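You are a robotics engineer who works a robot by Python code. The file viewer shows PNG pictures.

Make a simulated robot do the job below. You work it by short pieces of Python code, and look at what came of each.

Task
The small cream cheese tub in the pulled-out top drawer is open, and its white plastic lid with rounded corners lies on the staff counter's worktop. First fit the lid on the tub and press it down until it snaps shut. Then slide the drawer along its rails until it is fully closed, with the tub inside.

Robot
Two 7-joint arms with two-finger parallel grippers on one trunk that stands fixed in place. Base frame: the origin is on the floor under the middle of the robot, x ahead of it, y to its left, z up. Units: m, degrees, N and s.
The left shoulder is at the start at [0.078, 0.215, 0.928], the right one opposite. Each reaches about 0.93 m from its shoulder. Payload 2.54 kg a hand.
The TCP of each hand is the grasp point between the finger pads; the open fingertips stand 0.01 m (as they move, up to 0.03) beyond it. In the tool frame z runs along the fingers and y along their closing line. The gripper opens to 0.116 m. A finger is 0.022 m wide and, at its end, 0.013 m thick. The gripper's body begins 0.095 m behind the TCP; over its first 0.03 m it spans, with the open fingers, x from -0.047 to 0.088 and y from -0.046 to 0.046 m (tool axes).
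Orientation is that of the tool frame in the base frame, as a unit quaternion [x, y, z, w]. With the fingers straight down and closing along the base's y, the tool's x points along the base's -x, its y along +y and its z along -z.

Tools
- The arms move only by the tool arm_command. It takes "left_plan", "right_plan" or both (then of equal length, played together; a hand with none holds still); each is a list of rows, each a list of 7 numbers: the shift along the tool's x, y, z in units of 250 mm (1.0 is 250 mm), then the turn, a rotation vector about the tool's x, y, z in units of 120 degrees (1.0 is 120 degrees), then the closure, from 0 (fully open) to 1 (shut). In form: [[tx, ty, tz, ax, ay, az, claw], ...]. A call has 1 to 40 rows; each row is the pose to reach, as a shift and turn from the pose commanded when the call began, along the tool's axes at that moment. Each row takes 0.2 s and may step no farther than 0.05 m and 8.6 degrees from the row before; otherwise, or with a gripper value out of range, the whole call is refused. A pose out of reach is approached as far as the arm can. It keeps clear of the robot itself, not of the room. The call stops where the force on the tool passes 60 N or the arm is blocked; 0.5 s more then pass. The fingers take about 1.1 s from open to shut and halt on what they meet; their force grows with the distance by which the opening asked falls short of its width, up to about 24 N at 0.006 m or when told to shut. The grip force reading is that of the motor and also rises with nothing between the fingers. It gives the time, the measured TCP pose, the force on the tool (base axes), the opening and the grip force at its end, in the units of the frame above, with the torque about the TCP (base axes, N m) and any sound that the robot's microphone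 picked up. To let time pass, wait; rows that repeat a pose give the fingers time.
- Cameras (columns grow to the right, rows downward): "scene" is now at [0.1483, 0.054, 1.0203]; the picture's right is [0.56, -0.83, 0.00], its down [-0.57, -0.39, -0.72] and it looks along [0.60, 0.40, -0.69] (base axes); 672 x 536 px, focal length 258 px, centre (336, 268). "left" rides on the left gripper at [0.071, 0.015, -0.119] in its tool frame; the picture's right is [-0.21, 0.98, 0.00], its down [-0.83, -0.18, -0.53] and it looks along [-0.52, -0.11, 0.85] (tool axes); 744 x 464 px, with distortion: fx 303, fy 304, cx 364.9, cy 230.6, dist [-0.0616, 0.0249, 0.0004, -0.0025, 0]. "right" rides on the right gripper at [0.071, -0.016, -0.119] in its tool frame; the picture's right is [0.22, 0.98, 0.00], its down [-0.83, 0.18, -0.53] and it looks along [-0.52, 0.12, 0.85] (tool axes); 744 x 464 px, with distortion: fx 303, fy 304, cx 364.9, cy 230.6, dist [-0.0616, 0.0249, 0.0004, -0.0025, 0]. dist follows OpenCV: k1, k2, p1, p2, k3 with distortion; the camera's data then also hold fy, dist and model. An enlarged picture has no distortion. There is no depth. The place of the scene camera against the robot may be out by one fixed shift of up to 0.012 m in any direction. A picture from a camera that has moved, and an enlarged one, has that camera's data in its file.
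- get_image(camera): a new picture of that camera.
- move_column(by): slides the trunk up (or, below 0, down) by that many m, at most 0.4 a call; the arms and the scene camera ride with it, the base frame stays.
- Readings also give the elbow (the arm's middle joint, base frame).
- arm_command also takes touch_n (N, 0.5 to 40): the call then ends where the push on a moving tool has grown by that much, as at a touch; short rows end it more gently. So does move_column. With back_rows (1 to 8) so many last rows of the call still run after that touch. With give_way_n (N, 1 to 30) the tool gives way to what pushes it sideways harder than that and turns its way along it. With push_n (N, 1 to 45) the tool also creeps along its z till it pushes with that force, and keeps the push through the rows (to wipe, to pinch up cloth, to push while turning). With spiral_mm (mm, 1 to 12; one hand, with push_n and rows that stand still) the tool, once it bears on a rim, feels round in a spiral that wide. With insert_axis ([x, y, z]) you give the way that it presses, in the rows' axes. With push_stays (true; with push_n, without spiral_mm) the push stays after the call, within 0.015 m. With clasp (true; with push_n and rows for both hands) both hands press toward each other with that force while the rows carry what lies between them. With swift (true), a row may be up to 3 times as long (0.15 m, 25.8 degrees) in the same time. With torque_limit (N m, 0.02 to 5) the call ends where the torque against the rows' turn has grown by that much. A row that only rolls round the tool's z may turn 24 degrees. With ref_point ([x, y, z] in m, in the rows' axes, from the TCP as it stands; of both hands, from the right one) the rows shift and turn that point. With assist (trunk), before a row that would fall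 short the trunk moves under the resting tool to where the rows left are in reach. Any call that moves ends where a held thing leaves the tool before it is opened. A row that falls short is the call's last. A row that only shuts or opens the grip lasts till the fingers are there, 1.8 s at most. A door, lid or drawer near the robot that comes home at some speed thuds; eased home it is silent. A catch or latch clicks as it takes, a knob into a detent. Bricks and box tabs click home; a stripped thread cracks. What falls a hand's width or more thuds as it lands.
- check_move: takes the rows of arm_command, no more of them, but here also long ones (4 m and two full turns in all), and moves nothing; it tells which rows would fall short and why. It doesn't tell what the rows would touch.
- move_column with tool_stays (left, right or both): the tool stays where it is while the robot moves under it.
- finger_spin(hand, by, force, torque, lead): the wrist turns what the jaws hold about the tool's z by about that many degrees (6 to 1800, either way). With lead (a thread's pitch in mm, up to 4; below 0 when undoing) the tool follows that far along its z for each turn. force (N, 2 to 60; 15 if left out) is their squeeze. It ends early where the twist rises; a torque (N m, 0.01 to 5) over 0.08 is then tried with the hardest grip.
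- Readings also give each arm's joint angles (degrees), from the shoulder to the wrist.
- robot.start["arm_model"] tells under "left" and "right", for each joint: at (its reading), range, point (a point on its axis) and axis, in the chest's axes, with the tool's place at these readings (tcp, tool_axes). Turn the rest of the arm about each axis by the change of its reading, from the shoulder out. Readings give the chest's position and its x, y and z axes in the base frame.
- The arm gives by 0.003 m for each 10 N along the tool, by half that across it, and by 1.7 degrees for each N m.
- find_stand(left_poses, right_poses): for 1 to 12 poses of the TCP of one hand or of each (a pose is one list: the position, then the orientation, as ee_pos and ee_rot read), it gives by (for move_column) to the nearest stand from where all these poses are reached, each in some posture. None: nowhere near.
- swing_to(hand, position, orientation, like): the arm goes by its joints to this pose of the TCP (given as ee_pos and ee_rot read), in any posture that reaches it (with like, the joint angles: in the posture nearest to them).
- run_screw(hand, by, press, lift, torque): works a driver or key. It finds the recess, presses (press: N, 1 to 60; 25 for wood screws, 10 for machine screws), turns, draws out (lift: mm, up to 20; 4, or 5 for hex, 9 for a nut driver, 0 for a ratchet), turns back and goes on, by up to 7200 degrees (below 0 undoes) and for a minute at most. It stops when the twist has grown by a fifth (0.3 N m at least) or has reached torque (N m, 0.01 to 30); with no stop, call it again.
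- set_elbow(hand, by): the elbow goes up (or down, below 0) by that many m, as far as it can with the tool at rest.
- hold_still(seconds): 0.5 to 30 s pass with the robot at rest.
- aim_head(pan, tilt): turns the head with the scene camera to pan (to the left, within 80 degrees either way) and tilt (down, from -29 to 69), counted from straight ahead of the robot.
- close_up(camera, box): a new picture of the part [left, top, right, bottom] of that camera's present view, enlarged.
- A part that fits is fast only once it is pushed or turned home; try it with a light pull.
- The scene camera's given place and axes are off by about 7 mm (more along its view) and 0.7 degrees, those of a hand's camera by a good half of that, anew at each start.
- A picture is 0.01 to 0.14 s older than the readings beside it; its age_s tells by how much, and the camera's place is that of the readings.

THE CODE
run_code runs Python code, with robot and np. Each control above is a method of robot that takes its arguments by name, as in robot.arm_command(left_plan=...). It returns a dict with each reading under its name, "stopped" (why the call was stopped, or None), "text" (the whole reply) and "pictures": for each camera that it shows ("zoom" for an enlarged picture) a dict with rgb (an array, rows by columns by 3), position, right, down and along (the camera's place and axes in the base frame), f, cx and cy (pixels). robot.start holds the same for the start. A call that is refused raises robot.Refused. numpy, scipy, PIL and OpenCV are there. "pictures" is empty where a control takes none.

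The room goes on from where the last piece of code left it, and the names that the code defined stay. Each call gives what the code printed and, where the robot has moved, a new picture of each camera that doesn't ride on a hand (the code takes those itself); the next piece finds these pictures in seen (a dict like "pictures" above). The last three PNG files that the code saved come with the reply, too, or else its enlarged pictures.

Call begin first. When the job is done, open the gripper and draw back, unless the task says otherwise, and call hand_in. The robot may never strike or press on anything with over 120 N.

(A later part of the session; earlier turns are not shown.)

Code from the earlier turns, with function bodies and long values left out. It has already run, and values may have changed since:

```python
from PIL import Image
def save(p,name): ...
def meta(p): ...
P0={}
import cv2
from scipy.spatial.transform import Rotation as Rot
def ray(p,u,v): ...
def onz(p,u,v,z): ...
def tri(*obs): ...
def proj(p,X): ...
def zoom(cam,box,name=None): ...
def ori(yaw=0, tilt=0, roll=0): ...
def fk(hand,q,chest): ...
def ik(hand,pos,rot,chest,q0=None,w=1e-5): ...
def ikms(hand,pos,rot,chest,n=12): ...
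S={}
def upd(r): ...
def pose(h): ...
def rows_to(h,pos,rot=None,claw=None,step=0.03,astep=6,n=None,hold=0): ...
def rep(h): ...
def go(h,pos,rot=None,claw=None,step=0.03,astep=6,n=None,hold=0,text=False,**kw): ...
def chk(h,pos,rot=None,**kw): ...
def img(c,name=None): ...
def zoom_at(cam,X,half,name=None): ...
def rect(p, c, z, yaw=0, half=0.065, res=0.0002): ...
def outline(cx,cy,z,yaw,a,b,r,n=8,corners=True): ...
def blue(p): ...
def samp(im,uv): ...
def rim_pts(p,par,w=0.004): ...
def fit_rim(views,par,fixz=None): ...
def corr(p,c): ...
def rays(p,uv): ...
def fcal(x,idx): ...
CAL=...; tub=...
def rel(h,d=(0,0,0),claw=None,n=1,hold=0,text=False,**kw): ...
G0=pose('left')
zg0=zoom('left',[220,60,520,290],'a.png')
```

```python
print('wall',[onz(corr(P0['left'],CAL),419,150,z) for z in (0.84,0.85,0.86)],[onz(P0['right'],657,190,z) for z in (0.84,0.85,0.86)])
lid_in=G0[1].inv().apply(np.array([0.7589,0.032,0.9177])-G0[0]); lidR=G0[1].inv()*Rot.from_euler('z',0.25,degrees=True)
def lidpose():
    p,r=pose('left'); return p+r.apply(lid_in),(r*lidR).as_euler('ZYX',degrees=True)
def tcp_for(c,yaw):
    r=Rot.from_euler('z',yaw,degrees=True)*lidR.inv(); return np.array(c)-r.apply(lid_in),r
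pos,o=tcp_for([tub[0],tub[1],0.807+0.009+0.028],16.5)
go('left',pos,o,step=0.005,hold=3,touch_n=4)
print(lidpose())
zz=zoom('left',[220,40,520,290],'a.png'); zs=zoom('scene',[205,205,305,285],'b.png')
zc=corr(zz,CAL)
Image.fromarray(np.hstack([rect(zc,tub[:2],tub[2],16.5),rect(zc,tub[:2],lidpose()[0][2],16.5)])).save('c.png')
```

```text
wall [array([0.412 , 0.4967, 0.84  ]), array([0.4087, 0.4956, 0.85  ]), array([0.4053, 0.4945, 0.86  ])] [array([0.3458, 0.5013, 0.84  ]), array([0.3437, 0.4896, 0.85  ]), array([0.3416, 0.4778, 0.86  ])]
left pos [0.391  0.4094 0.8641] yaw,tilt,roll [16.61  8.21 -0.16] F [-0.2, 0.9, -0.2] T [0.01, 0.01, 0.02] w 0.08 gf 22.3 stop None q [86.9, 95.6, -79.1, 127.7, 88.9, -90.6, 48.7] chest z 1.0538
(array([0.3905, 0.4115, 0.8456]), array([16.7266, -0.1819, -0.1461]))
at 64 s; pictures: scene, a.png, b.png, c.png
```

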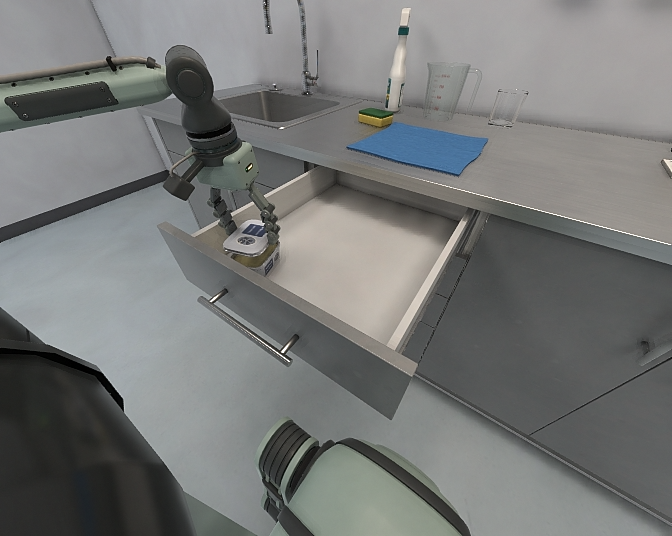

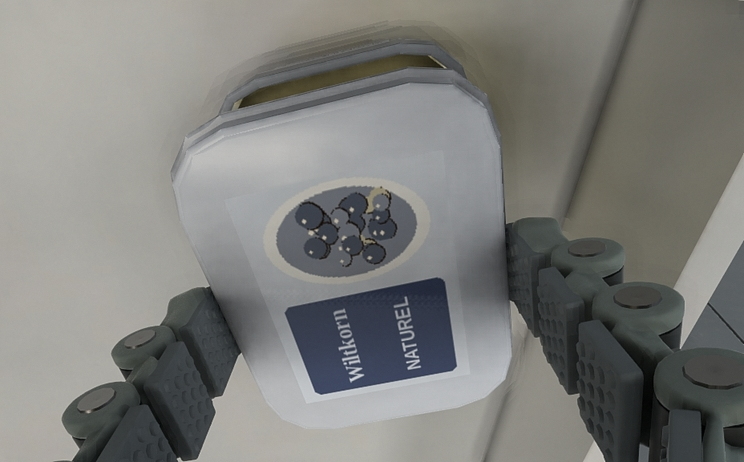

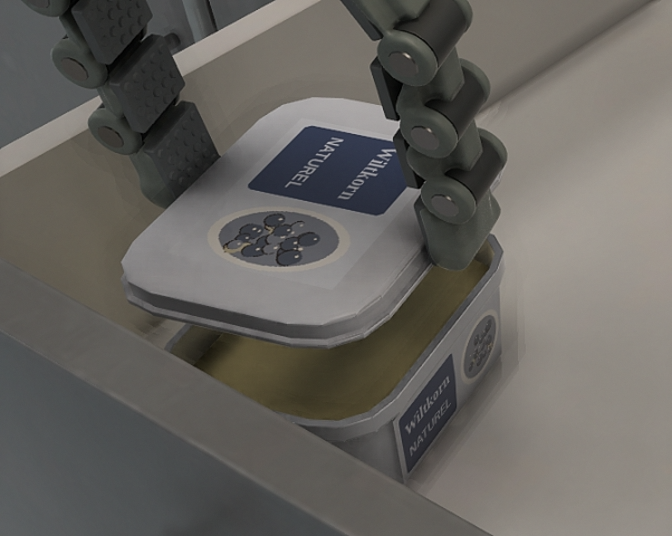

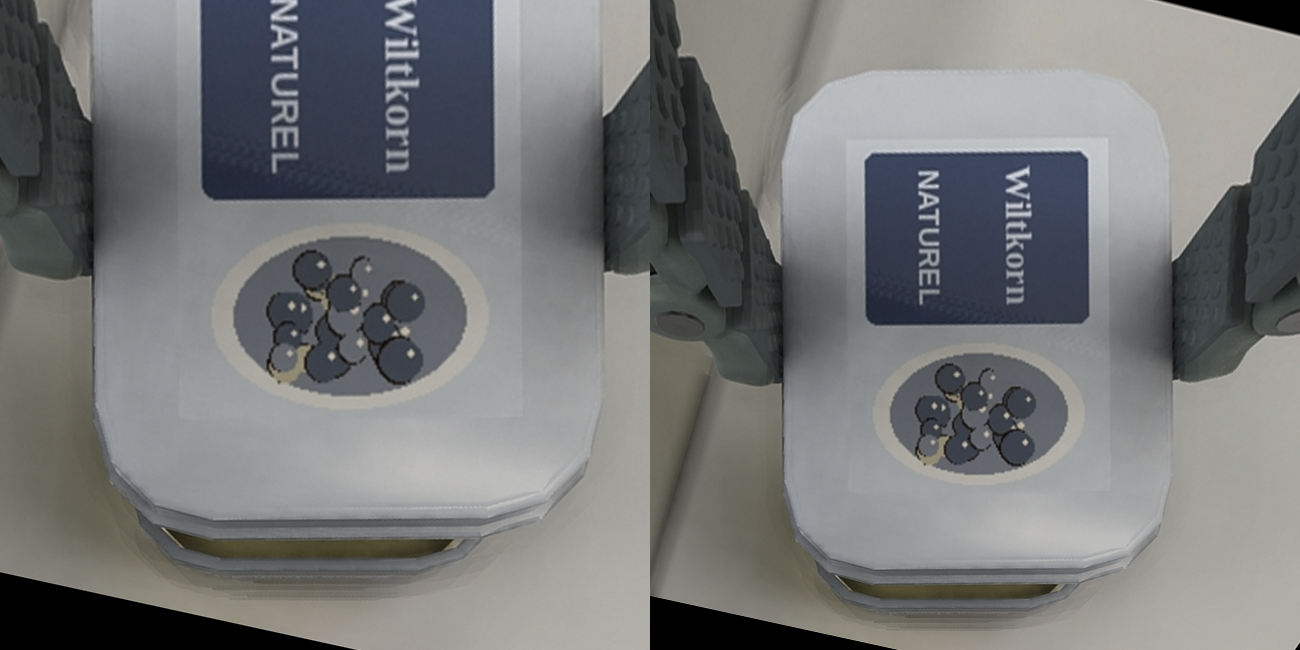

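```python
def camtool(p):
    P,Rr=pose('left'); return Rr.inv().apply(np.array(p['position'])-P)
print(camtool(zz), G0[1].inv().apply(np.array(zg0['position'])-G0[0]))
r=robot.get_image(camera='left'); print(r['text'])
ex=np.array([np.cos(np.radians(16.5)),np.sin(np.radians(16.5)),0]); ey=np.array([-ex[1],ex[0],0]); ez=np.array([0,0,1.])
def nudge(h,d,rotv=(0,0,0),n=3,hold=3,**kw):
    # shift relative to the commanded pose
    p,r=pose(h)
    return go(h,p+np.array(d),Rot.from_rotvec(np.radians(rotv))*r,n=n,hold=hold,**kw)
nudge('left',-0.0011*ex+0.0017*ey-0.010*ez,n=4,touch_n=4)
print(lidpose())
zz=zoom('left',[220,40,520,290],'a.png'); zs=zoom('scene',[205,205,305,285],'b.png')
print(camtool(zz))
zc=corr(zz,CAL)
Image.fromarray(np.hstack([rect(zc,tub[:2],tub[2],16.5),rect(zc,tub[:2],lidpose()[0][2],16.5)])).save('c.png')
```

```text
[ 0.0709  0.0171 -0.1197] [ 0.0717  0.0169 -0.1183]
taken
left pos [0.3909 0.4115 0.8541] yaw,tilt,roll [16.61  8.21 -0.16] F [0.0, 0.3, -0.2] T [0.05, 0.02, -0.01] w 0.08 gf 22.2 stop None q [86.2, 95.9, -79.6, 127.9, 88.3, -89.6, 48.4] chest z 1.0497
(array([0.3904, 0.4136, 0.8356]), array([16.7266, -0.1819, -0.1461]))
[ 0.0713  0.0139 -0.1189]
at 65 s; pictures: scene, a.png, b.png, c.png
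```

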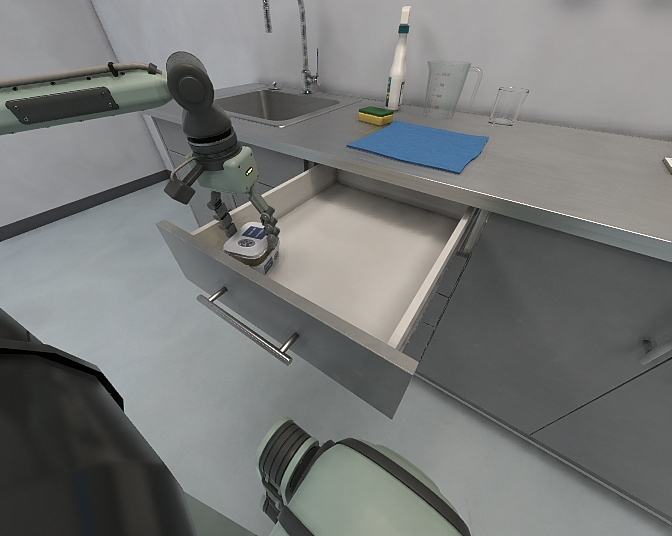

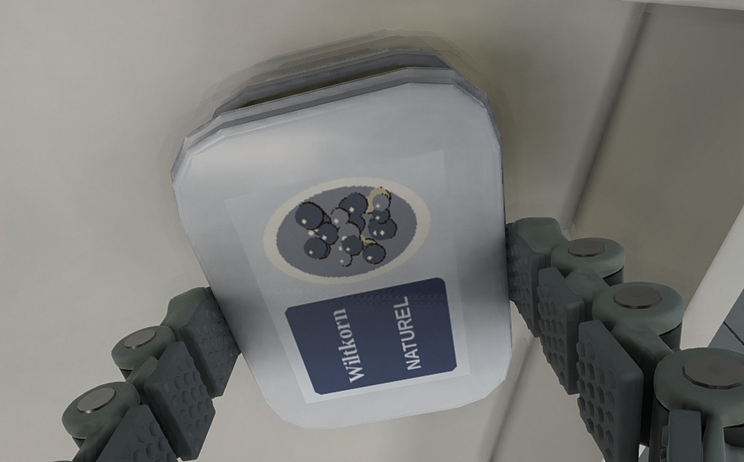

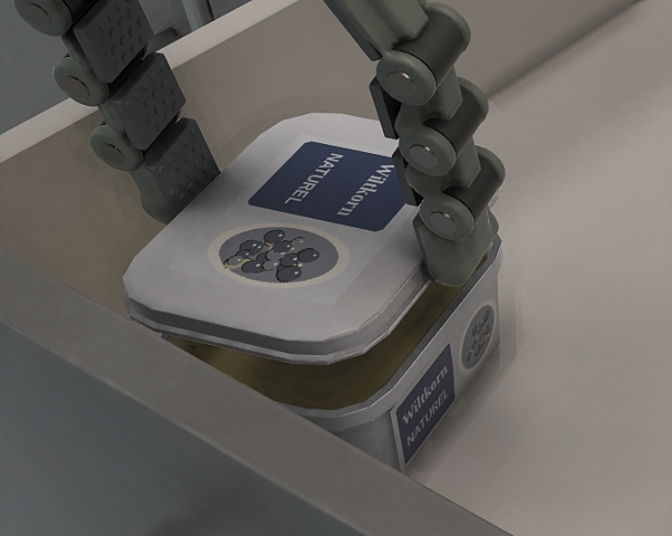

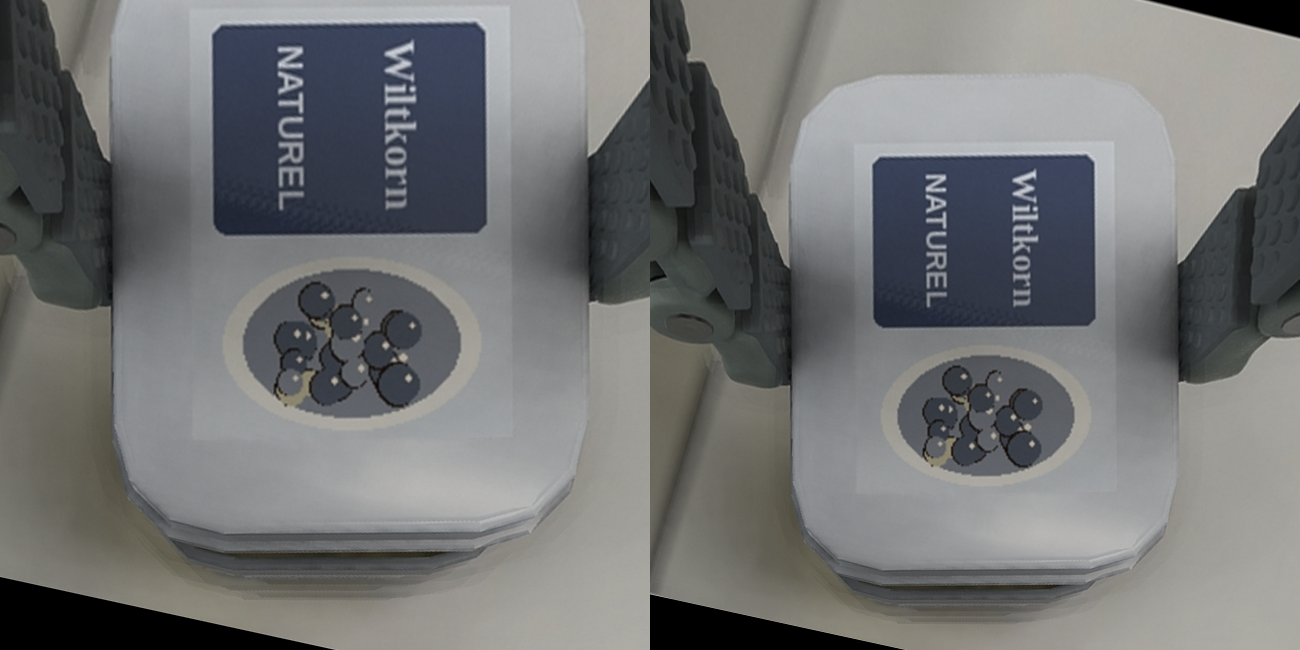

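```python
def enh(a,lo=1,hi=99):
    a=a.astype(float); l,h=np.percentile(a[a.sum(2)>0],[lo,hi]); return np.clip((a-l)/(h-l)*255,0,255).astype(np.uint8)
def rect2(p,c,z,yaw,xr,yr,res=0.0001,grid=True):
    a=np.radians(yaw); e1=np.array([np.cos(a),np.sin(a)]); e2=np.array([-np.sin(a),np.cos(a)])
    xs=np.arange(xr[1],xr[0],-res)-res/2; ys=np.arange(yr[1],yr[0],-res)-res/2
    Yy,Xx=np.meshgrid(ys,xs); XY=np.array(c[:2])+Xx[...,None]*e1+Yy[...,None]*e2
    X=np.concatenate([XY,np.full(Xx.shape+(1,),z)],2).reshape(-1,3)
    uv=proj(p,X).reshape(Xx.shape+(2,)).astype(np.float32)
    return cv2.remap(p['rgb'],uv[...,0]-0.5,uv[...,1]-0.5,cv2.INTER_CUBIC)
zn=corr(zoom('left',[260,45,450,150]),CAL)
zl=lidpose()[0][2]
Image.fromarray(np.vstack([enh(rect2(zn,tub,z,16.5,(-0.06,-0.03),(-0.05,0.05))) for z in (tub[2],zl-0.008,zl)])).save('a.png')
zs=zoom('scene',[215,215,295,280])
Image.fromarray(np.hstack([enh(rect2(zs,tub,z,16.5,(-0.07,0.07),(-0.06,0.06),res=0.0002)) for z in (tub[2],zl)])).save('b.png')
print(meta(zs))
```

```text
{'position': array([0.1483, 0.0541, 1.1427]), 'right': array([ 0.5589, -0.8292,  0.    ]), 'down': array([-0.574 , -0.3869, -0.7217]), 'along': array([ 0.5984,  0.4033, -0.6922]), 'f': 2125.4, 'cx': 1003.9, 'cy': 437.0, 'age_s': 0.1}
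at 65 s; pictures: a.png, b.png
```

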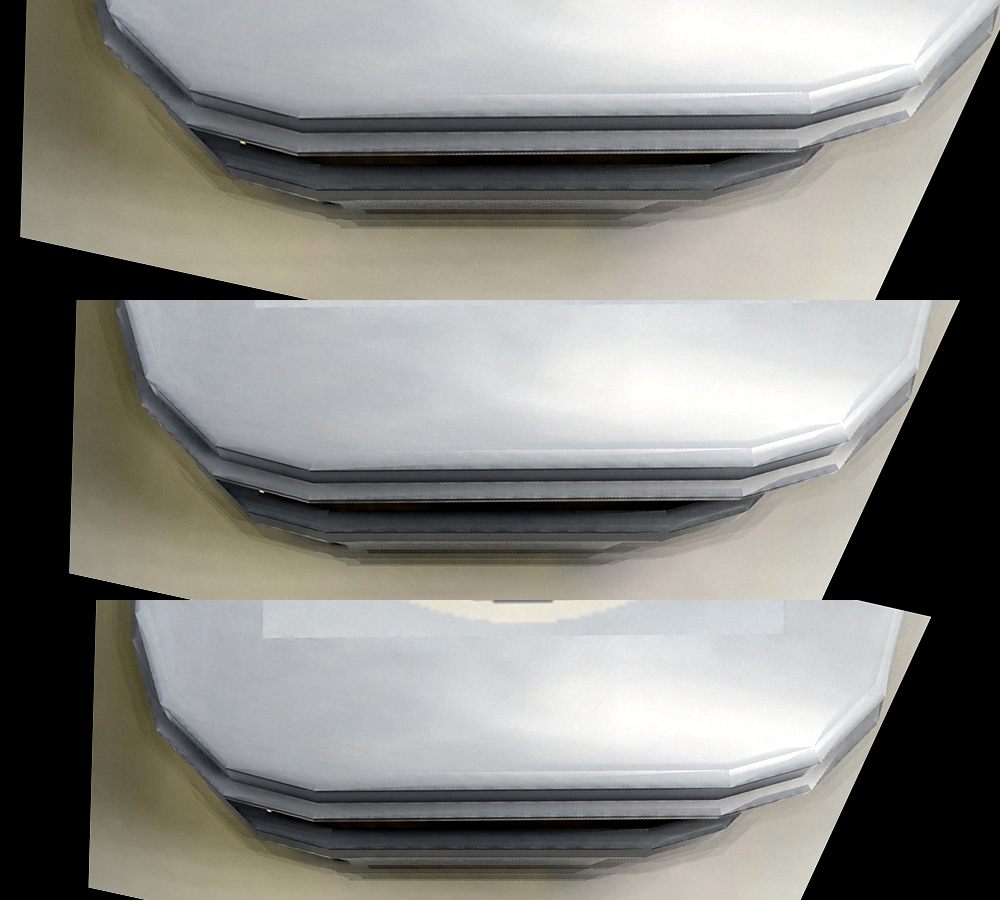

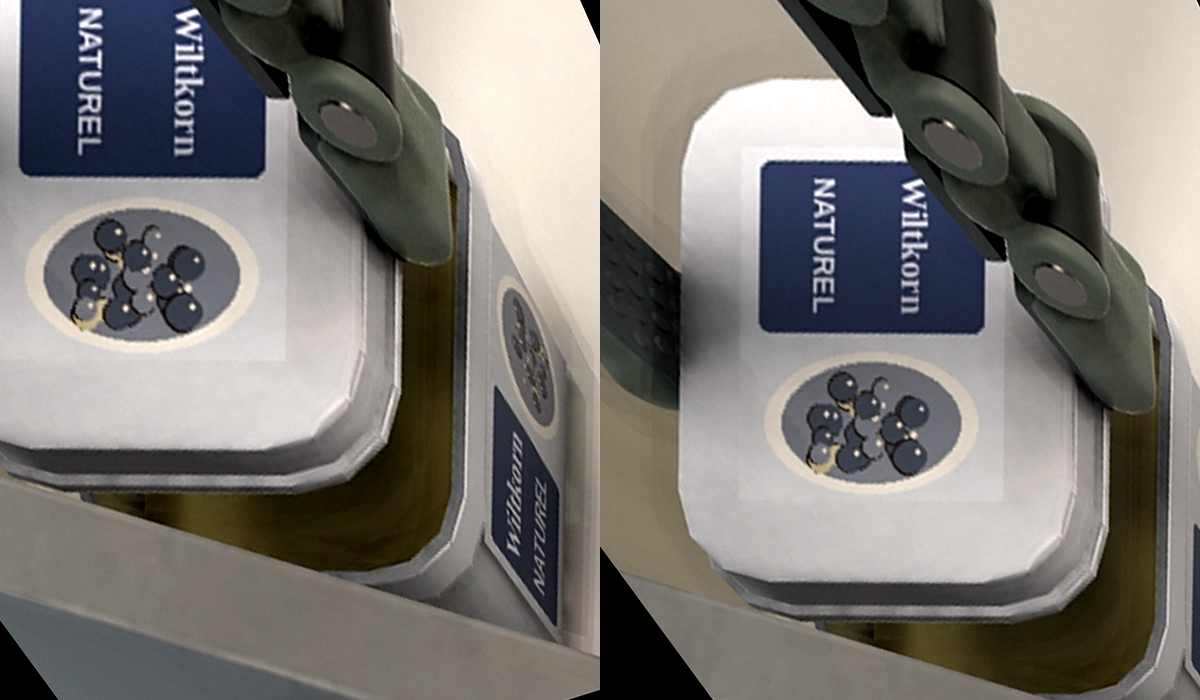

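```python
nudge('left',-0.0006*ex+0.0011*ey-0.010*ez,rotv=(0,0,-0.4),n=5,touch_n=3)
print(lidpose())
def look():
    global zn,zs
    zn=corr(zoom('left',[260,45,450,150]),CAL)
    zl=lidpose()[0][2]
    Image.fromarray(np.vstack([enh(rect2(zn,tub,z,16.5,(-0.06,-0.03),(-0.05,0.05))) for z in (tub[2],zl)])).save('a.png')
    zs=zoom('scene',[215,215,295,280]); Image.fromarray(enh(zs['rgb'])).resize((1008,804),Image.LANCZOS).save('b.png')
look()
```

```text
left pos [0.3882 0.4118 0.8442] yaw,tilt,roll [16.13  8.22 -0.01] F [0.1, -0.4, -0.6] T [0.0, -0.01, -0.02] w 0.08 gf 22.6 stop None q [85.2, 96.7, -80.4, 128.4, 87.4, -87.8, 47.8] chest z 1.0497
(array([0.3877, 0.414 , 0.8257]), array([16.2656, -0.1954,  0.0007]))
at 67 s; pictures: scene, a.png, b.png
```

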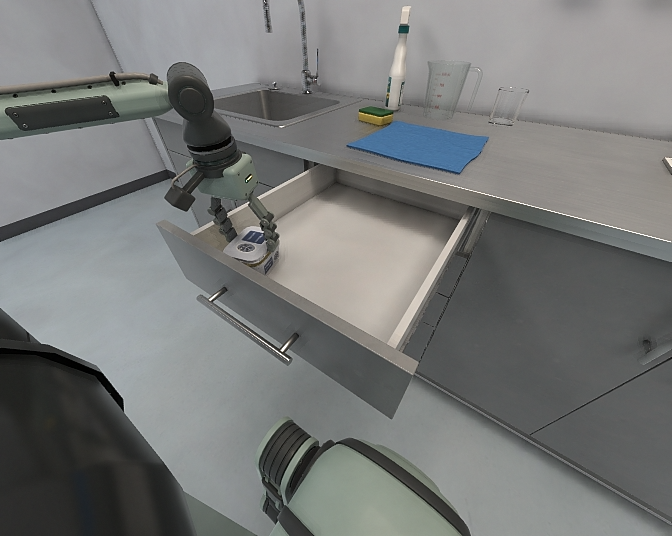

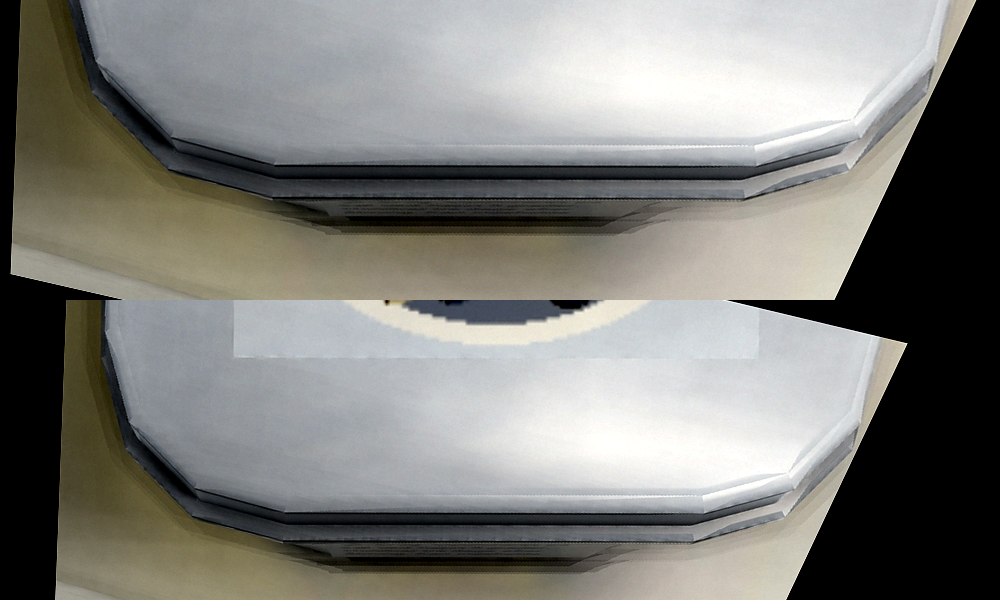

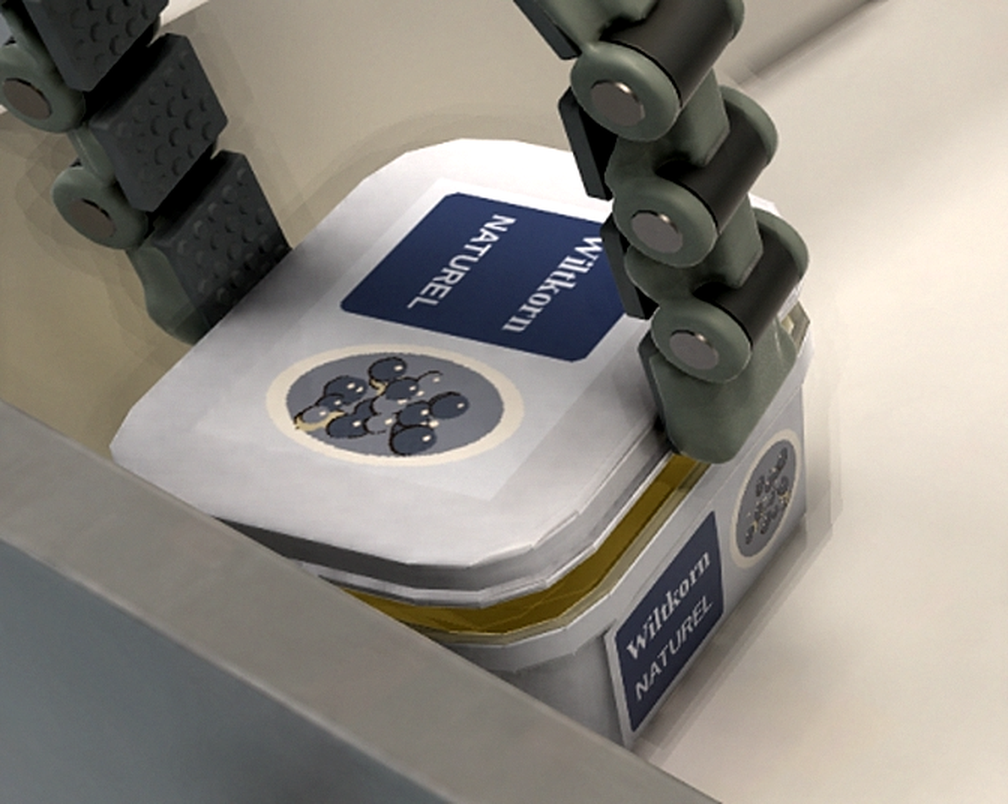

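```python
zl=lidpose()[0][2]
Image.fromarray(np.hstack([enh(rect2(zs,tub,z,16.5,(-0.07,0.07),(-0.06,0.06),res=0.0002)) for z in (tub[2],zl)])).save('b.png')
```

```text
at 67 s; pictures: b.png
```

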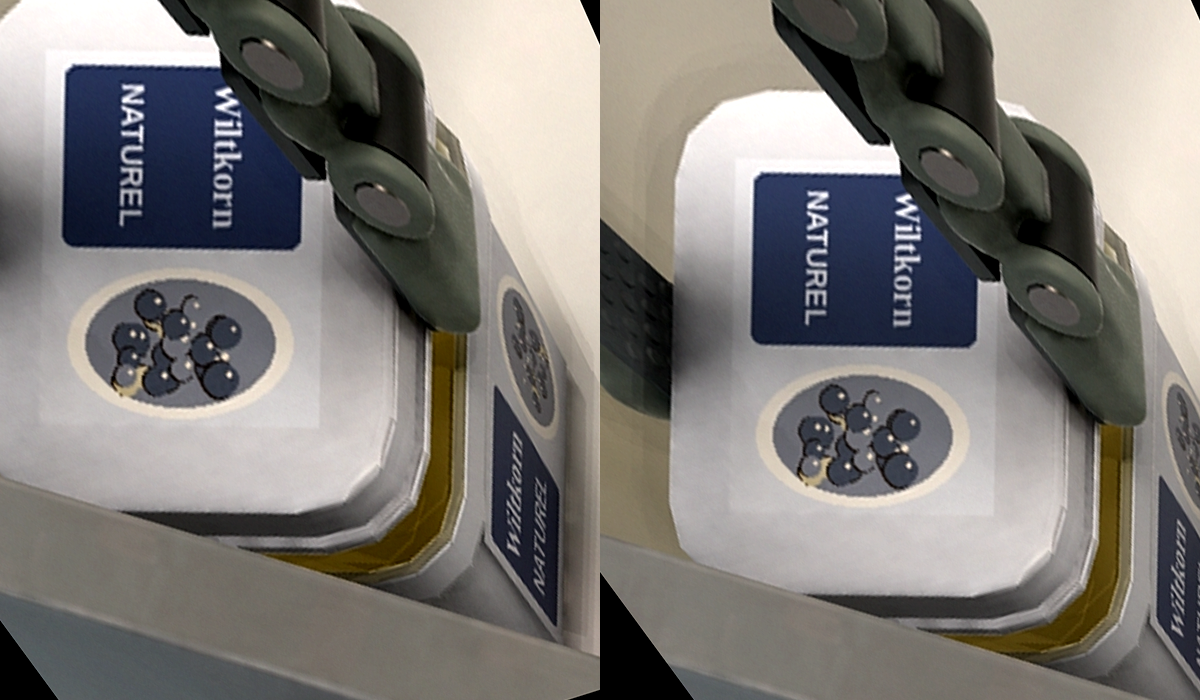

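```python
nudge('left',0.0009*ex-0.0006*ey-0.004*ez,n=4,touch_n=3)
print(lidpose())
look()
zl=lidpose()[0][2]
Image.fromarray(np.hstack([enh(rect2(zs,tub,z,16.5,(-0.07,0.07),(-0.06,0.06),res=0.0002)) for z in (tub[2],zl)])).save('c.png')
```

```text
left pos [0.39   0.4126 0.84  ] yaw,tilt,roll [16.13  8.22 -0.01] F [0.0, 0.8, -0.6] T [0.0, 0.03, 0.0] w 0.08 gf 22.5 stop None q [84.8, 96.4, -80.8, 128.0, 86.9, -87.3, 47.8] chest z 1.0497
(array([0.3895, 0.4148, 0.8215]), array([16.2656, -0.1954,  0.0007]))
at 69 s; pictures: scene, a.png, b.png, c.png
```

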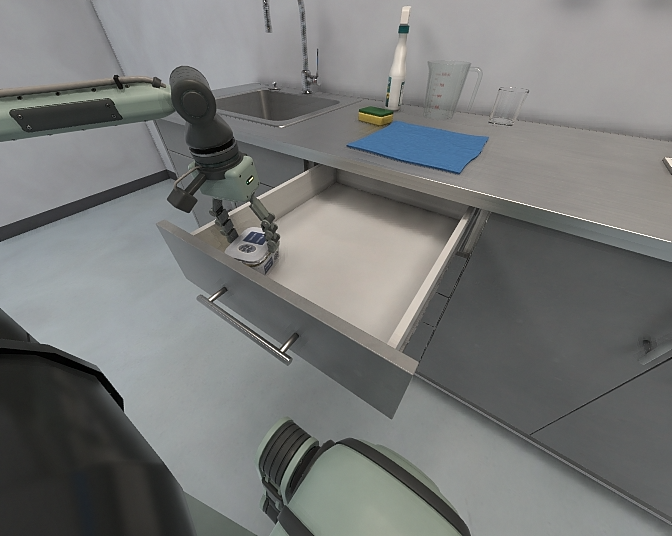

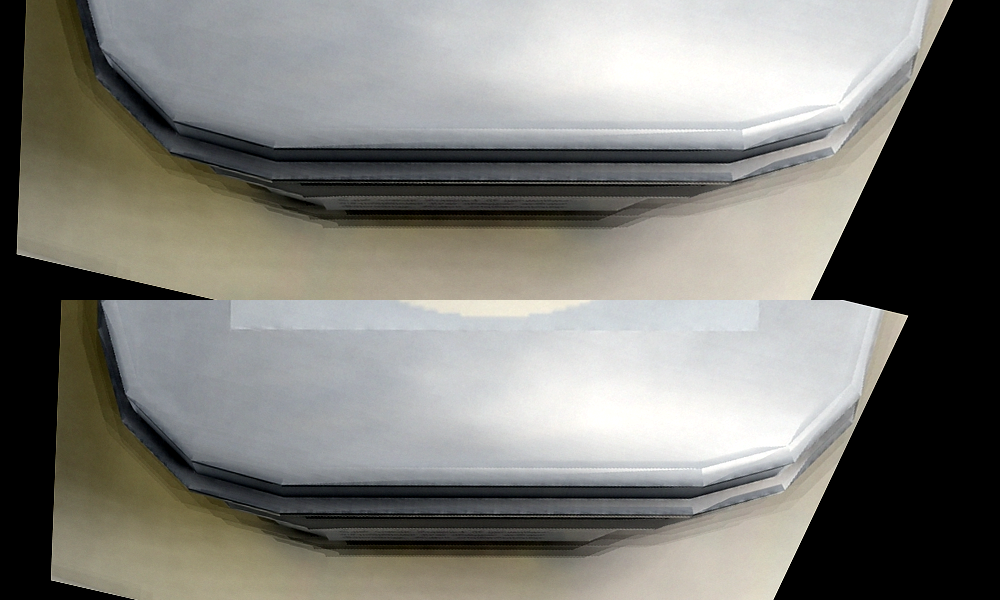

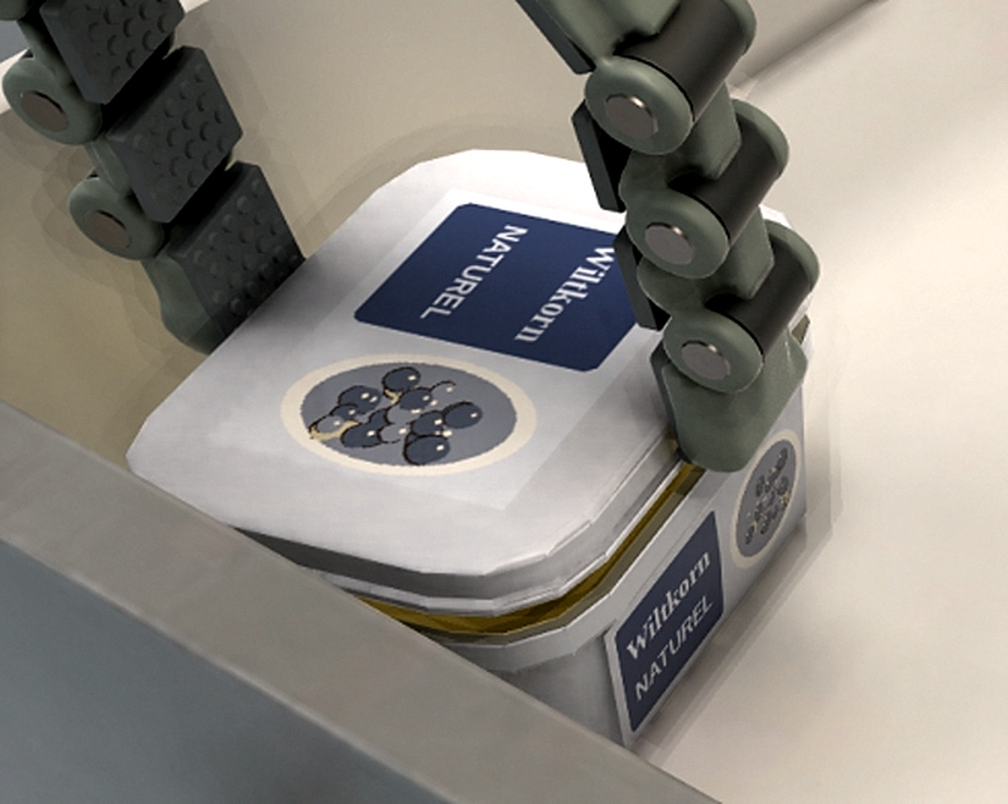

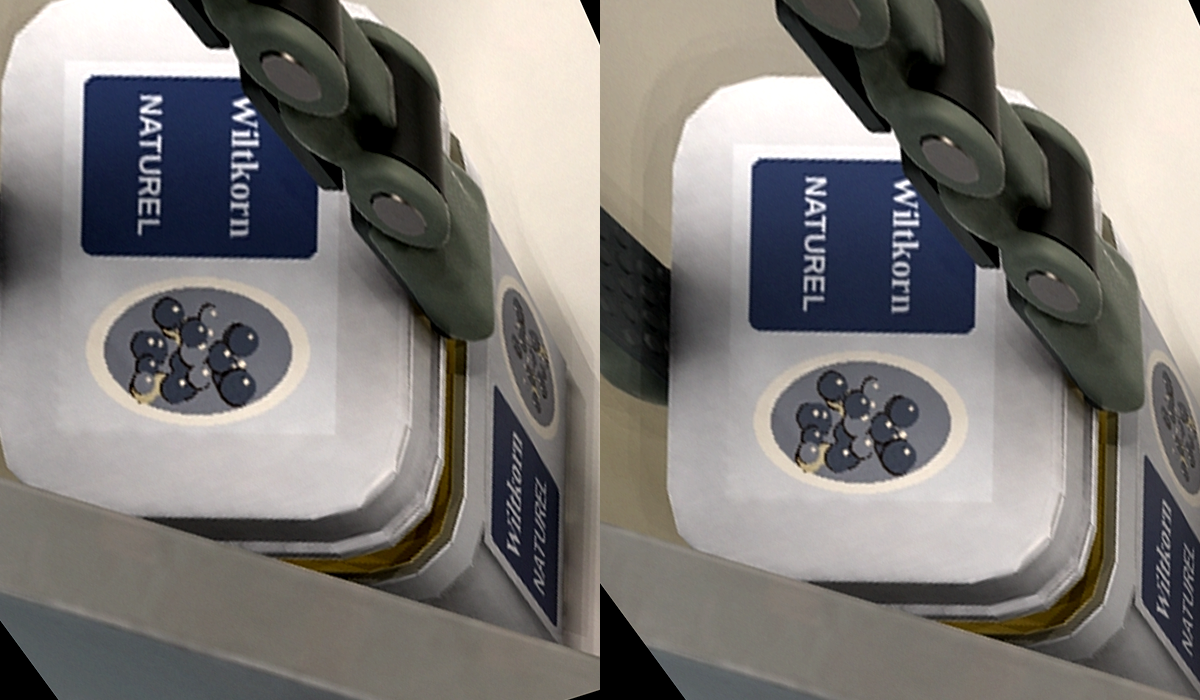

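```python
r=nudge('left',-0.0003*ex-0.014*ez,n=14,hold=0,touch_n=5)
print(lidpose())
look()
z=zoom('left',[220,40,520,290],'c.png')
```

```text
left pos [0.3902 0.4112 0.8265] yaw,tilt,roll [16.02  8.22  0.  ] F [-0.3, 0.3, 1.7] T [-0.01, 0.07, -0.01] w 0.08 gf 22.5 stop None q [83.2, 96.4, -82.0, 128.2, 85.4, -85.1, 48.1] chest z 1.0498
(array([0.3898, 0.4134, 0.808 ]), array([16.1524, -0.1966,  0.0088]))
at 72 s; pictures: scene, a.png, b.png, c.png
```

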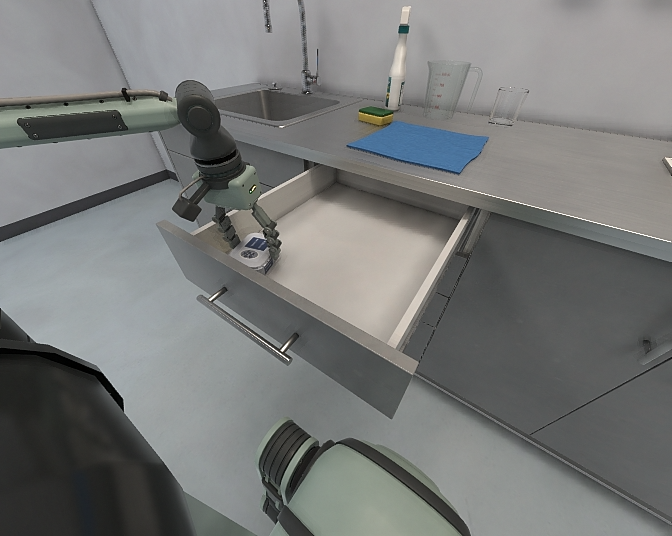

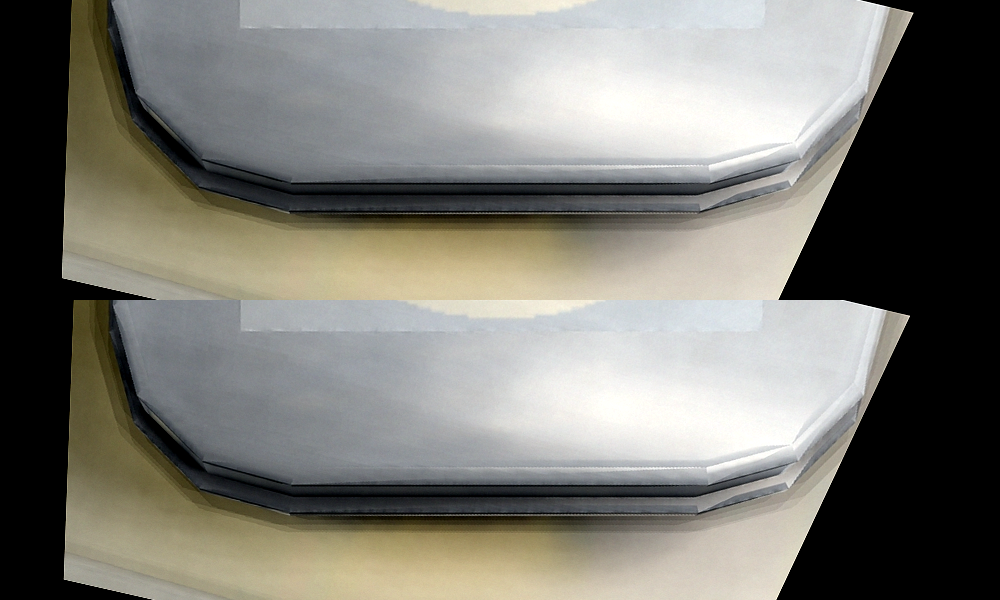

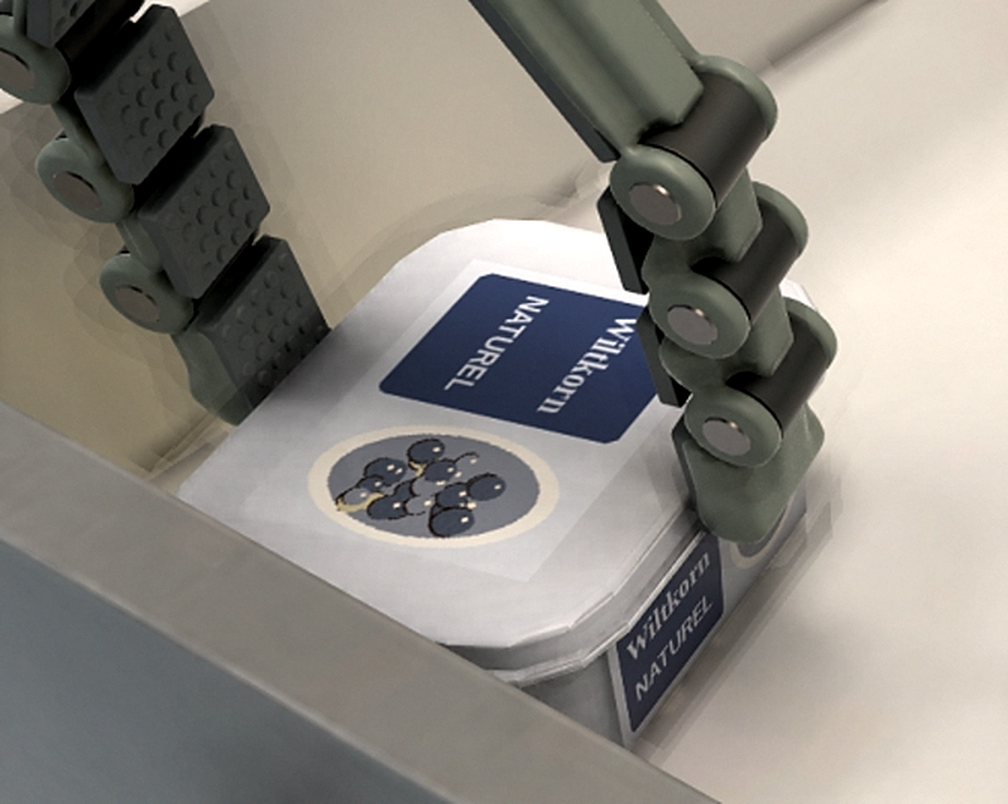

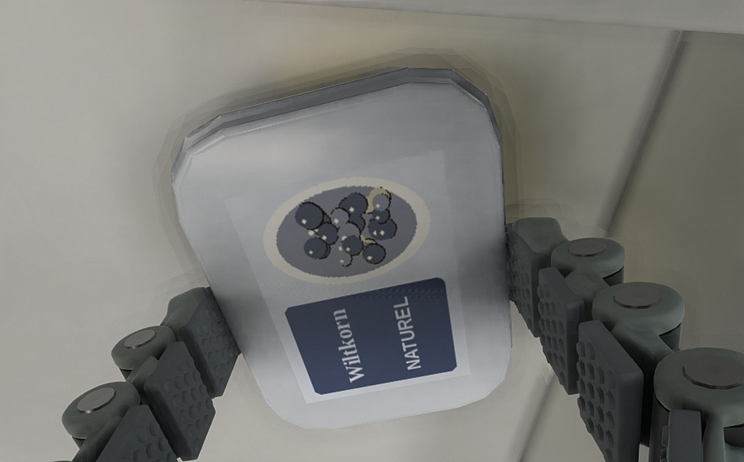

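```python
std_keys=set(robot.start.keys())
def extra(r):
    return [l for l in r['text'].split('\n') if not any(l.startswith(k) for k in ['clock','left_','right_','trunk','chest','head','left joints','right joints'])]
for i in range(6):
    r=nudge('left',-0.0015*ez,n=2,hold=2)
    print(extra(r))
    if S['left_force'][2]>22 or extra(r): break
z=zoom('left',[220,40,520,290],'c.png')
zs=zoom('scene',[215,215,295,280]); Image.fromarray(enh(zs['rgb'])).resize((1008,804),Image.LANCZOS).save('b.png')
```

```text
left pos [0.3901 0.4111 0.8264] yaw,tilt,roll [16.13  8.11  0.01] F [-0.1, -0.3, 4.2] T [0.0, 0.11, -0.01] w 0.08 gf 22.4 stop None q [83.1, 96.4, -82.0, 128.2, 85.3, -85.0, 48.2] chest z 1.0498
[]
left pos [0.39   0.4113 0.8263] yaw,tilt,roll [16.02  8.11  0.02] F [0.4, -1.0, 7.1] T [-0.01, 0.06, 0.01] w 0.08 gf 22.2 stop None q [83.1, 96.5, -82.0, 128.2, 85.3, -84.9, 48.1] chest z 1.0498
[]
left pos [0.39   0.4113 0.8261] yaw,tilt,roll [16.02  8.33 -0.01] F [-0.3, 0.1, 11.3] T [0.0, 0.04, 0.0] w 0.08 gf 22.8 stop None q [83.0, 96.5, -82.0, 128.3, 85.1, -84.7, 48.1] chest z 1.0508
[]
left pos [0.3902 0.4111 0.826 ] yaw,tilt,roll [16.15  8.34 -0.02] F [-0.3, -0.2, 12.5] T [0.01, 0.05, -0.01] w 0.08 gf 23.0 stop None q [82.9, 96.5, -82.0, 128.3, 85.0, -84.6, 48.2] chest z 1.0508
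[]
left pos [0.3905 0.4111 0.8257] yaw,tilt,roll [15.91  8.7   0.06] F [-2.4, 1.1, 17.0] T [0.05, 0.01, 0.03] w 0.08 gf 23.2 stop None q [82.8, 96.5, -82.1, 128.4, 84.7, -84.4, 48.3] chest z 1.0509
['heard: snap']
at 76 s; pictures: scene, c.png, b.png
```

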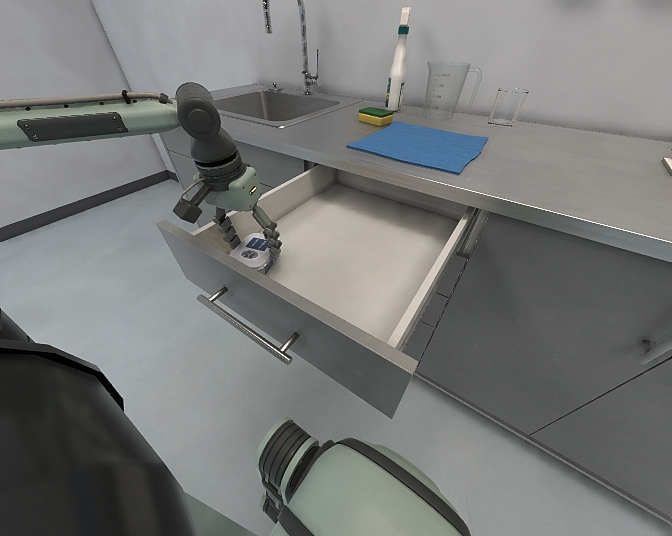

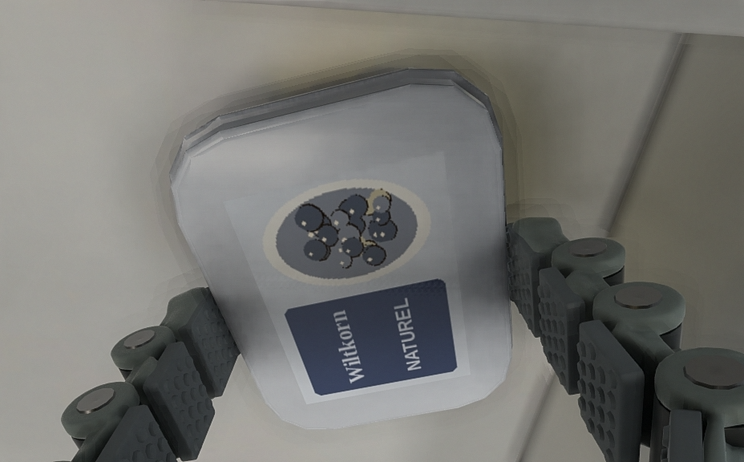

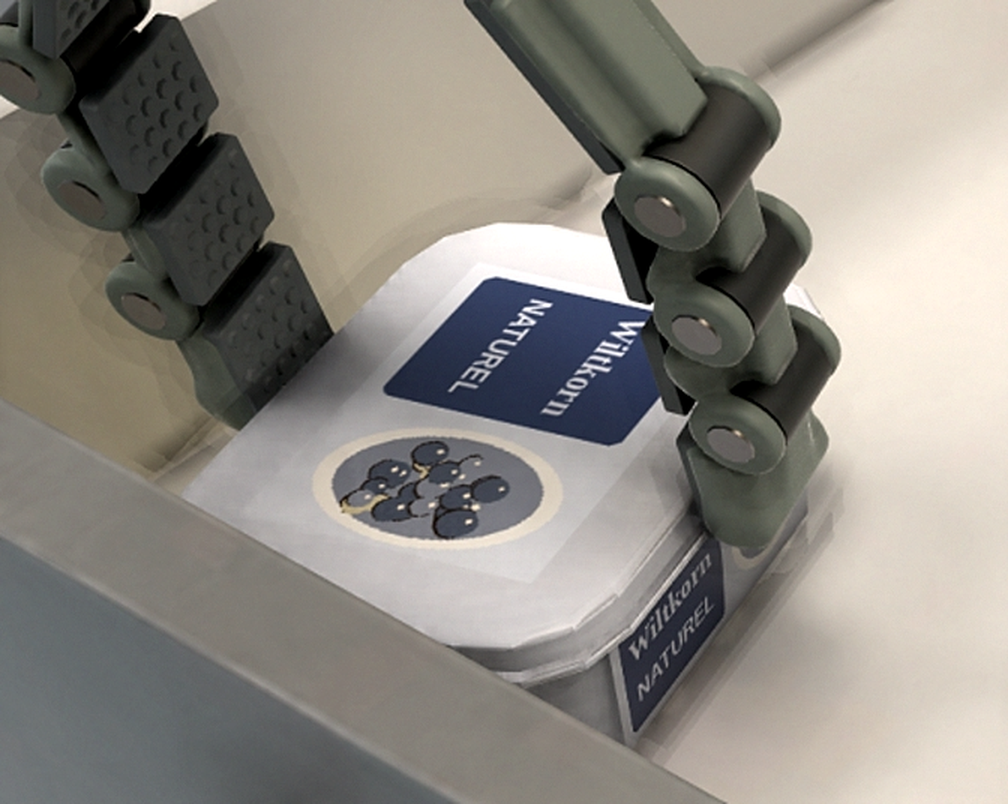

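```python
for i in range(2):
    r=nudge('left',-0.0015*ez,n=2,hold=3); print(extra(r))
r=nudge('left',0.0105*ez,n=6,hold=3); print(extra(r))
zs=zoom('scene',[215,215,295,280]); Image.fromarray(enh(zs['rgb'])).resize((1008,804),Image.LANCZOS).save('a.png')
r=nudge('left',0.006*ez,n=6,hold=3); print(extra(r))
r=upd(robot.hold_still(seconds=1.5)); rep('left')
zs=zoom('scene',[215,215,295,280]); Image.fromarray(enh(zs['rgb'])).resize((1008,804),Image.LANCZOS).save('b.png')
```

```text
left pos [0.3894 0.4122 0.8236] yaw,tilt,roll [16.04  8.8  -0.08] F [-0.5, -1.5, 18.4] T [0.0, -0.05, 0.0] w 0.08 gf 22.8 stop None q [82.7, 96.7, -82.1, 128.4, 84.7, -84.0, 48.1] chest z 1.0509
[]
left pos [0.3895 0.4122 0.8231] yaw,tilt,roll [16.04  8.8  -0.08] F [-1.4, -1.5, 18.6] T [-0.03, -0.07, 0.0] w 0.08 gf 23.4 stop None q [82.6, 96.7, -82.2, 128.4, 84.6, -83.9, 48.1] chest z 1.0508
[]
left pos [0.3899 0.4124 0.8259] yaw,tilt,roll [16.25  8.2  -0.13] F [0.2, -0.8, -2.3] T [0.01, 0.01, 0.01] w 0.08 gf 22.7 stop None q [82.7, 96.5, -81.7, 128.2, 85.3, -84.8, 48.1] chest z 1.0514
[]
left pos [0.3903 0.4113 0.8318] yaw,tilt,roll [16.27  8.21 -0.13] F [0.2, 0.9, -3.1] T [0.02, 0.0, 0.0] w 0.08 gf 22.8 stop None q [83.1, 96.4, -80.9, 128.2, 85.9, -85.7, 48.1] chest z 1.0514
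[]
left pos [0.3902 0.4112 0.8317] yaw,tilt,roll [16.25  8.2  -0.13] F [-0.6, 0.2, -1.6] T [0.01, -0.04, -0.01] w 0.08 gf 22.5 stop None q [83.1, 96.4, -80.9, 128.2, 85.9, -85.7, 48.1] chest z 1.0514
at 84 s; pictures: scene, a.png, b.png
```

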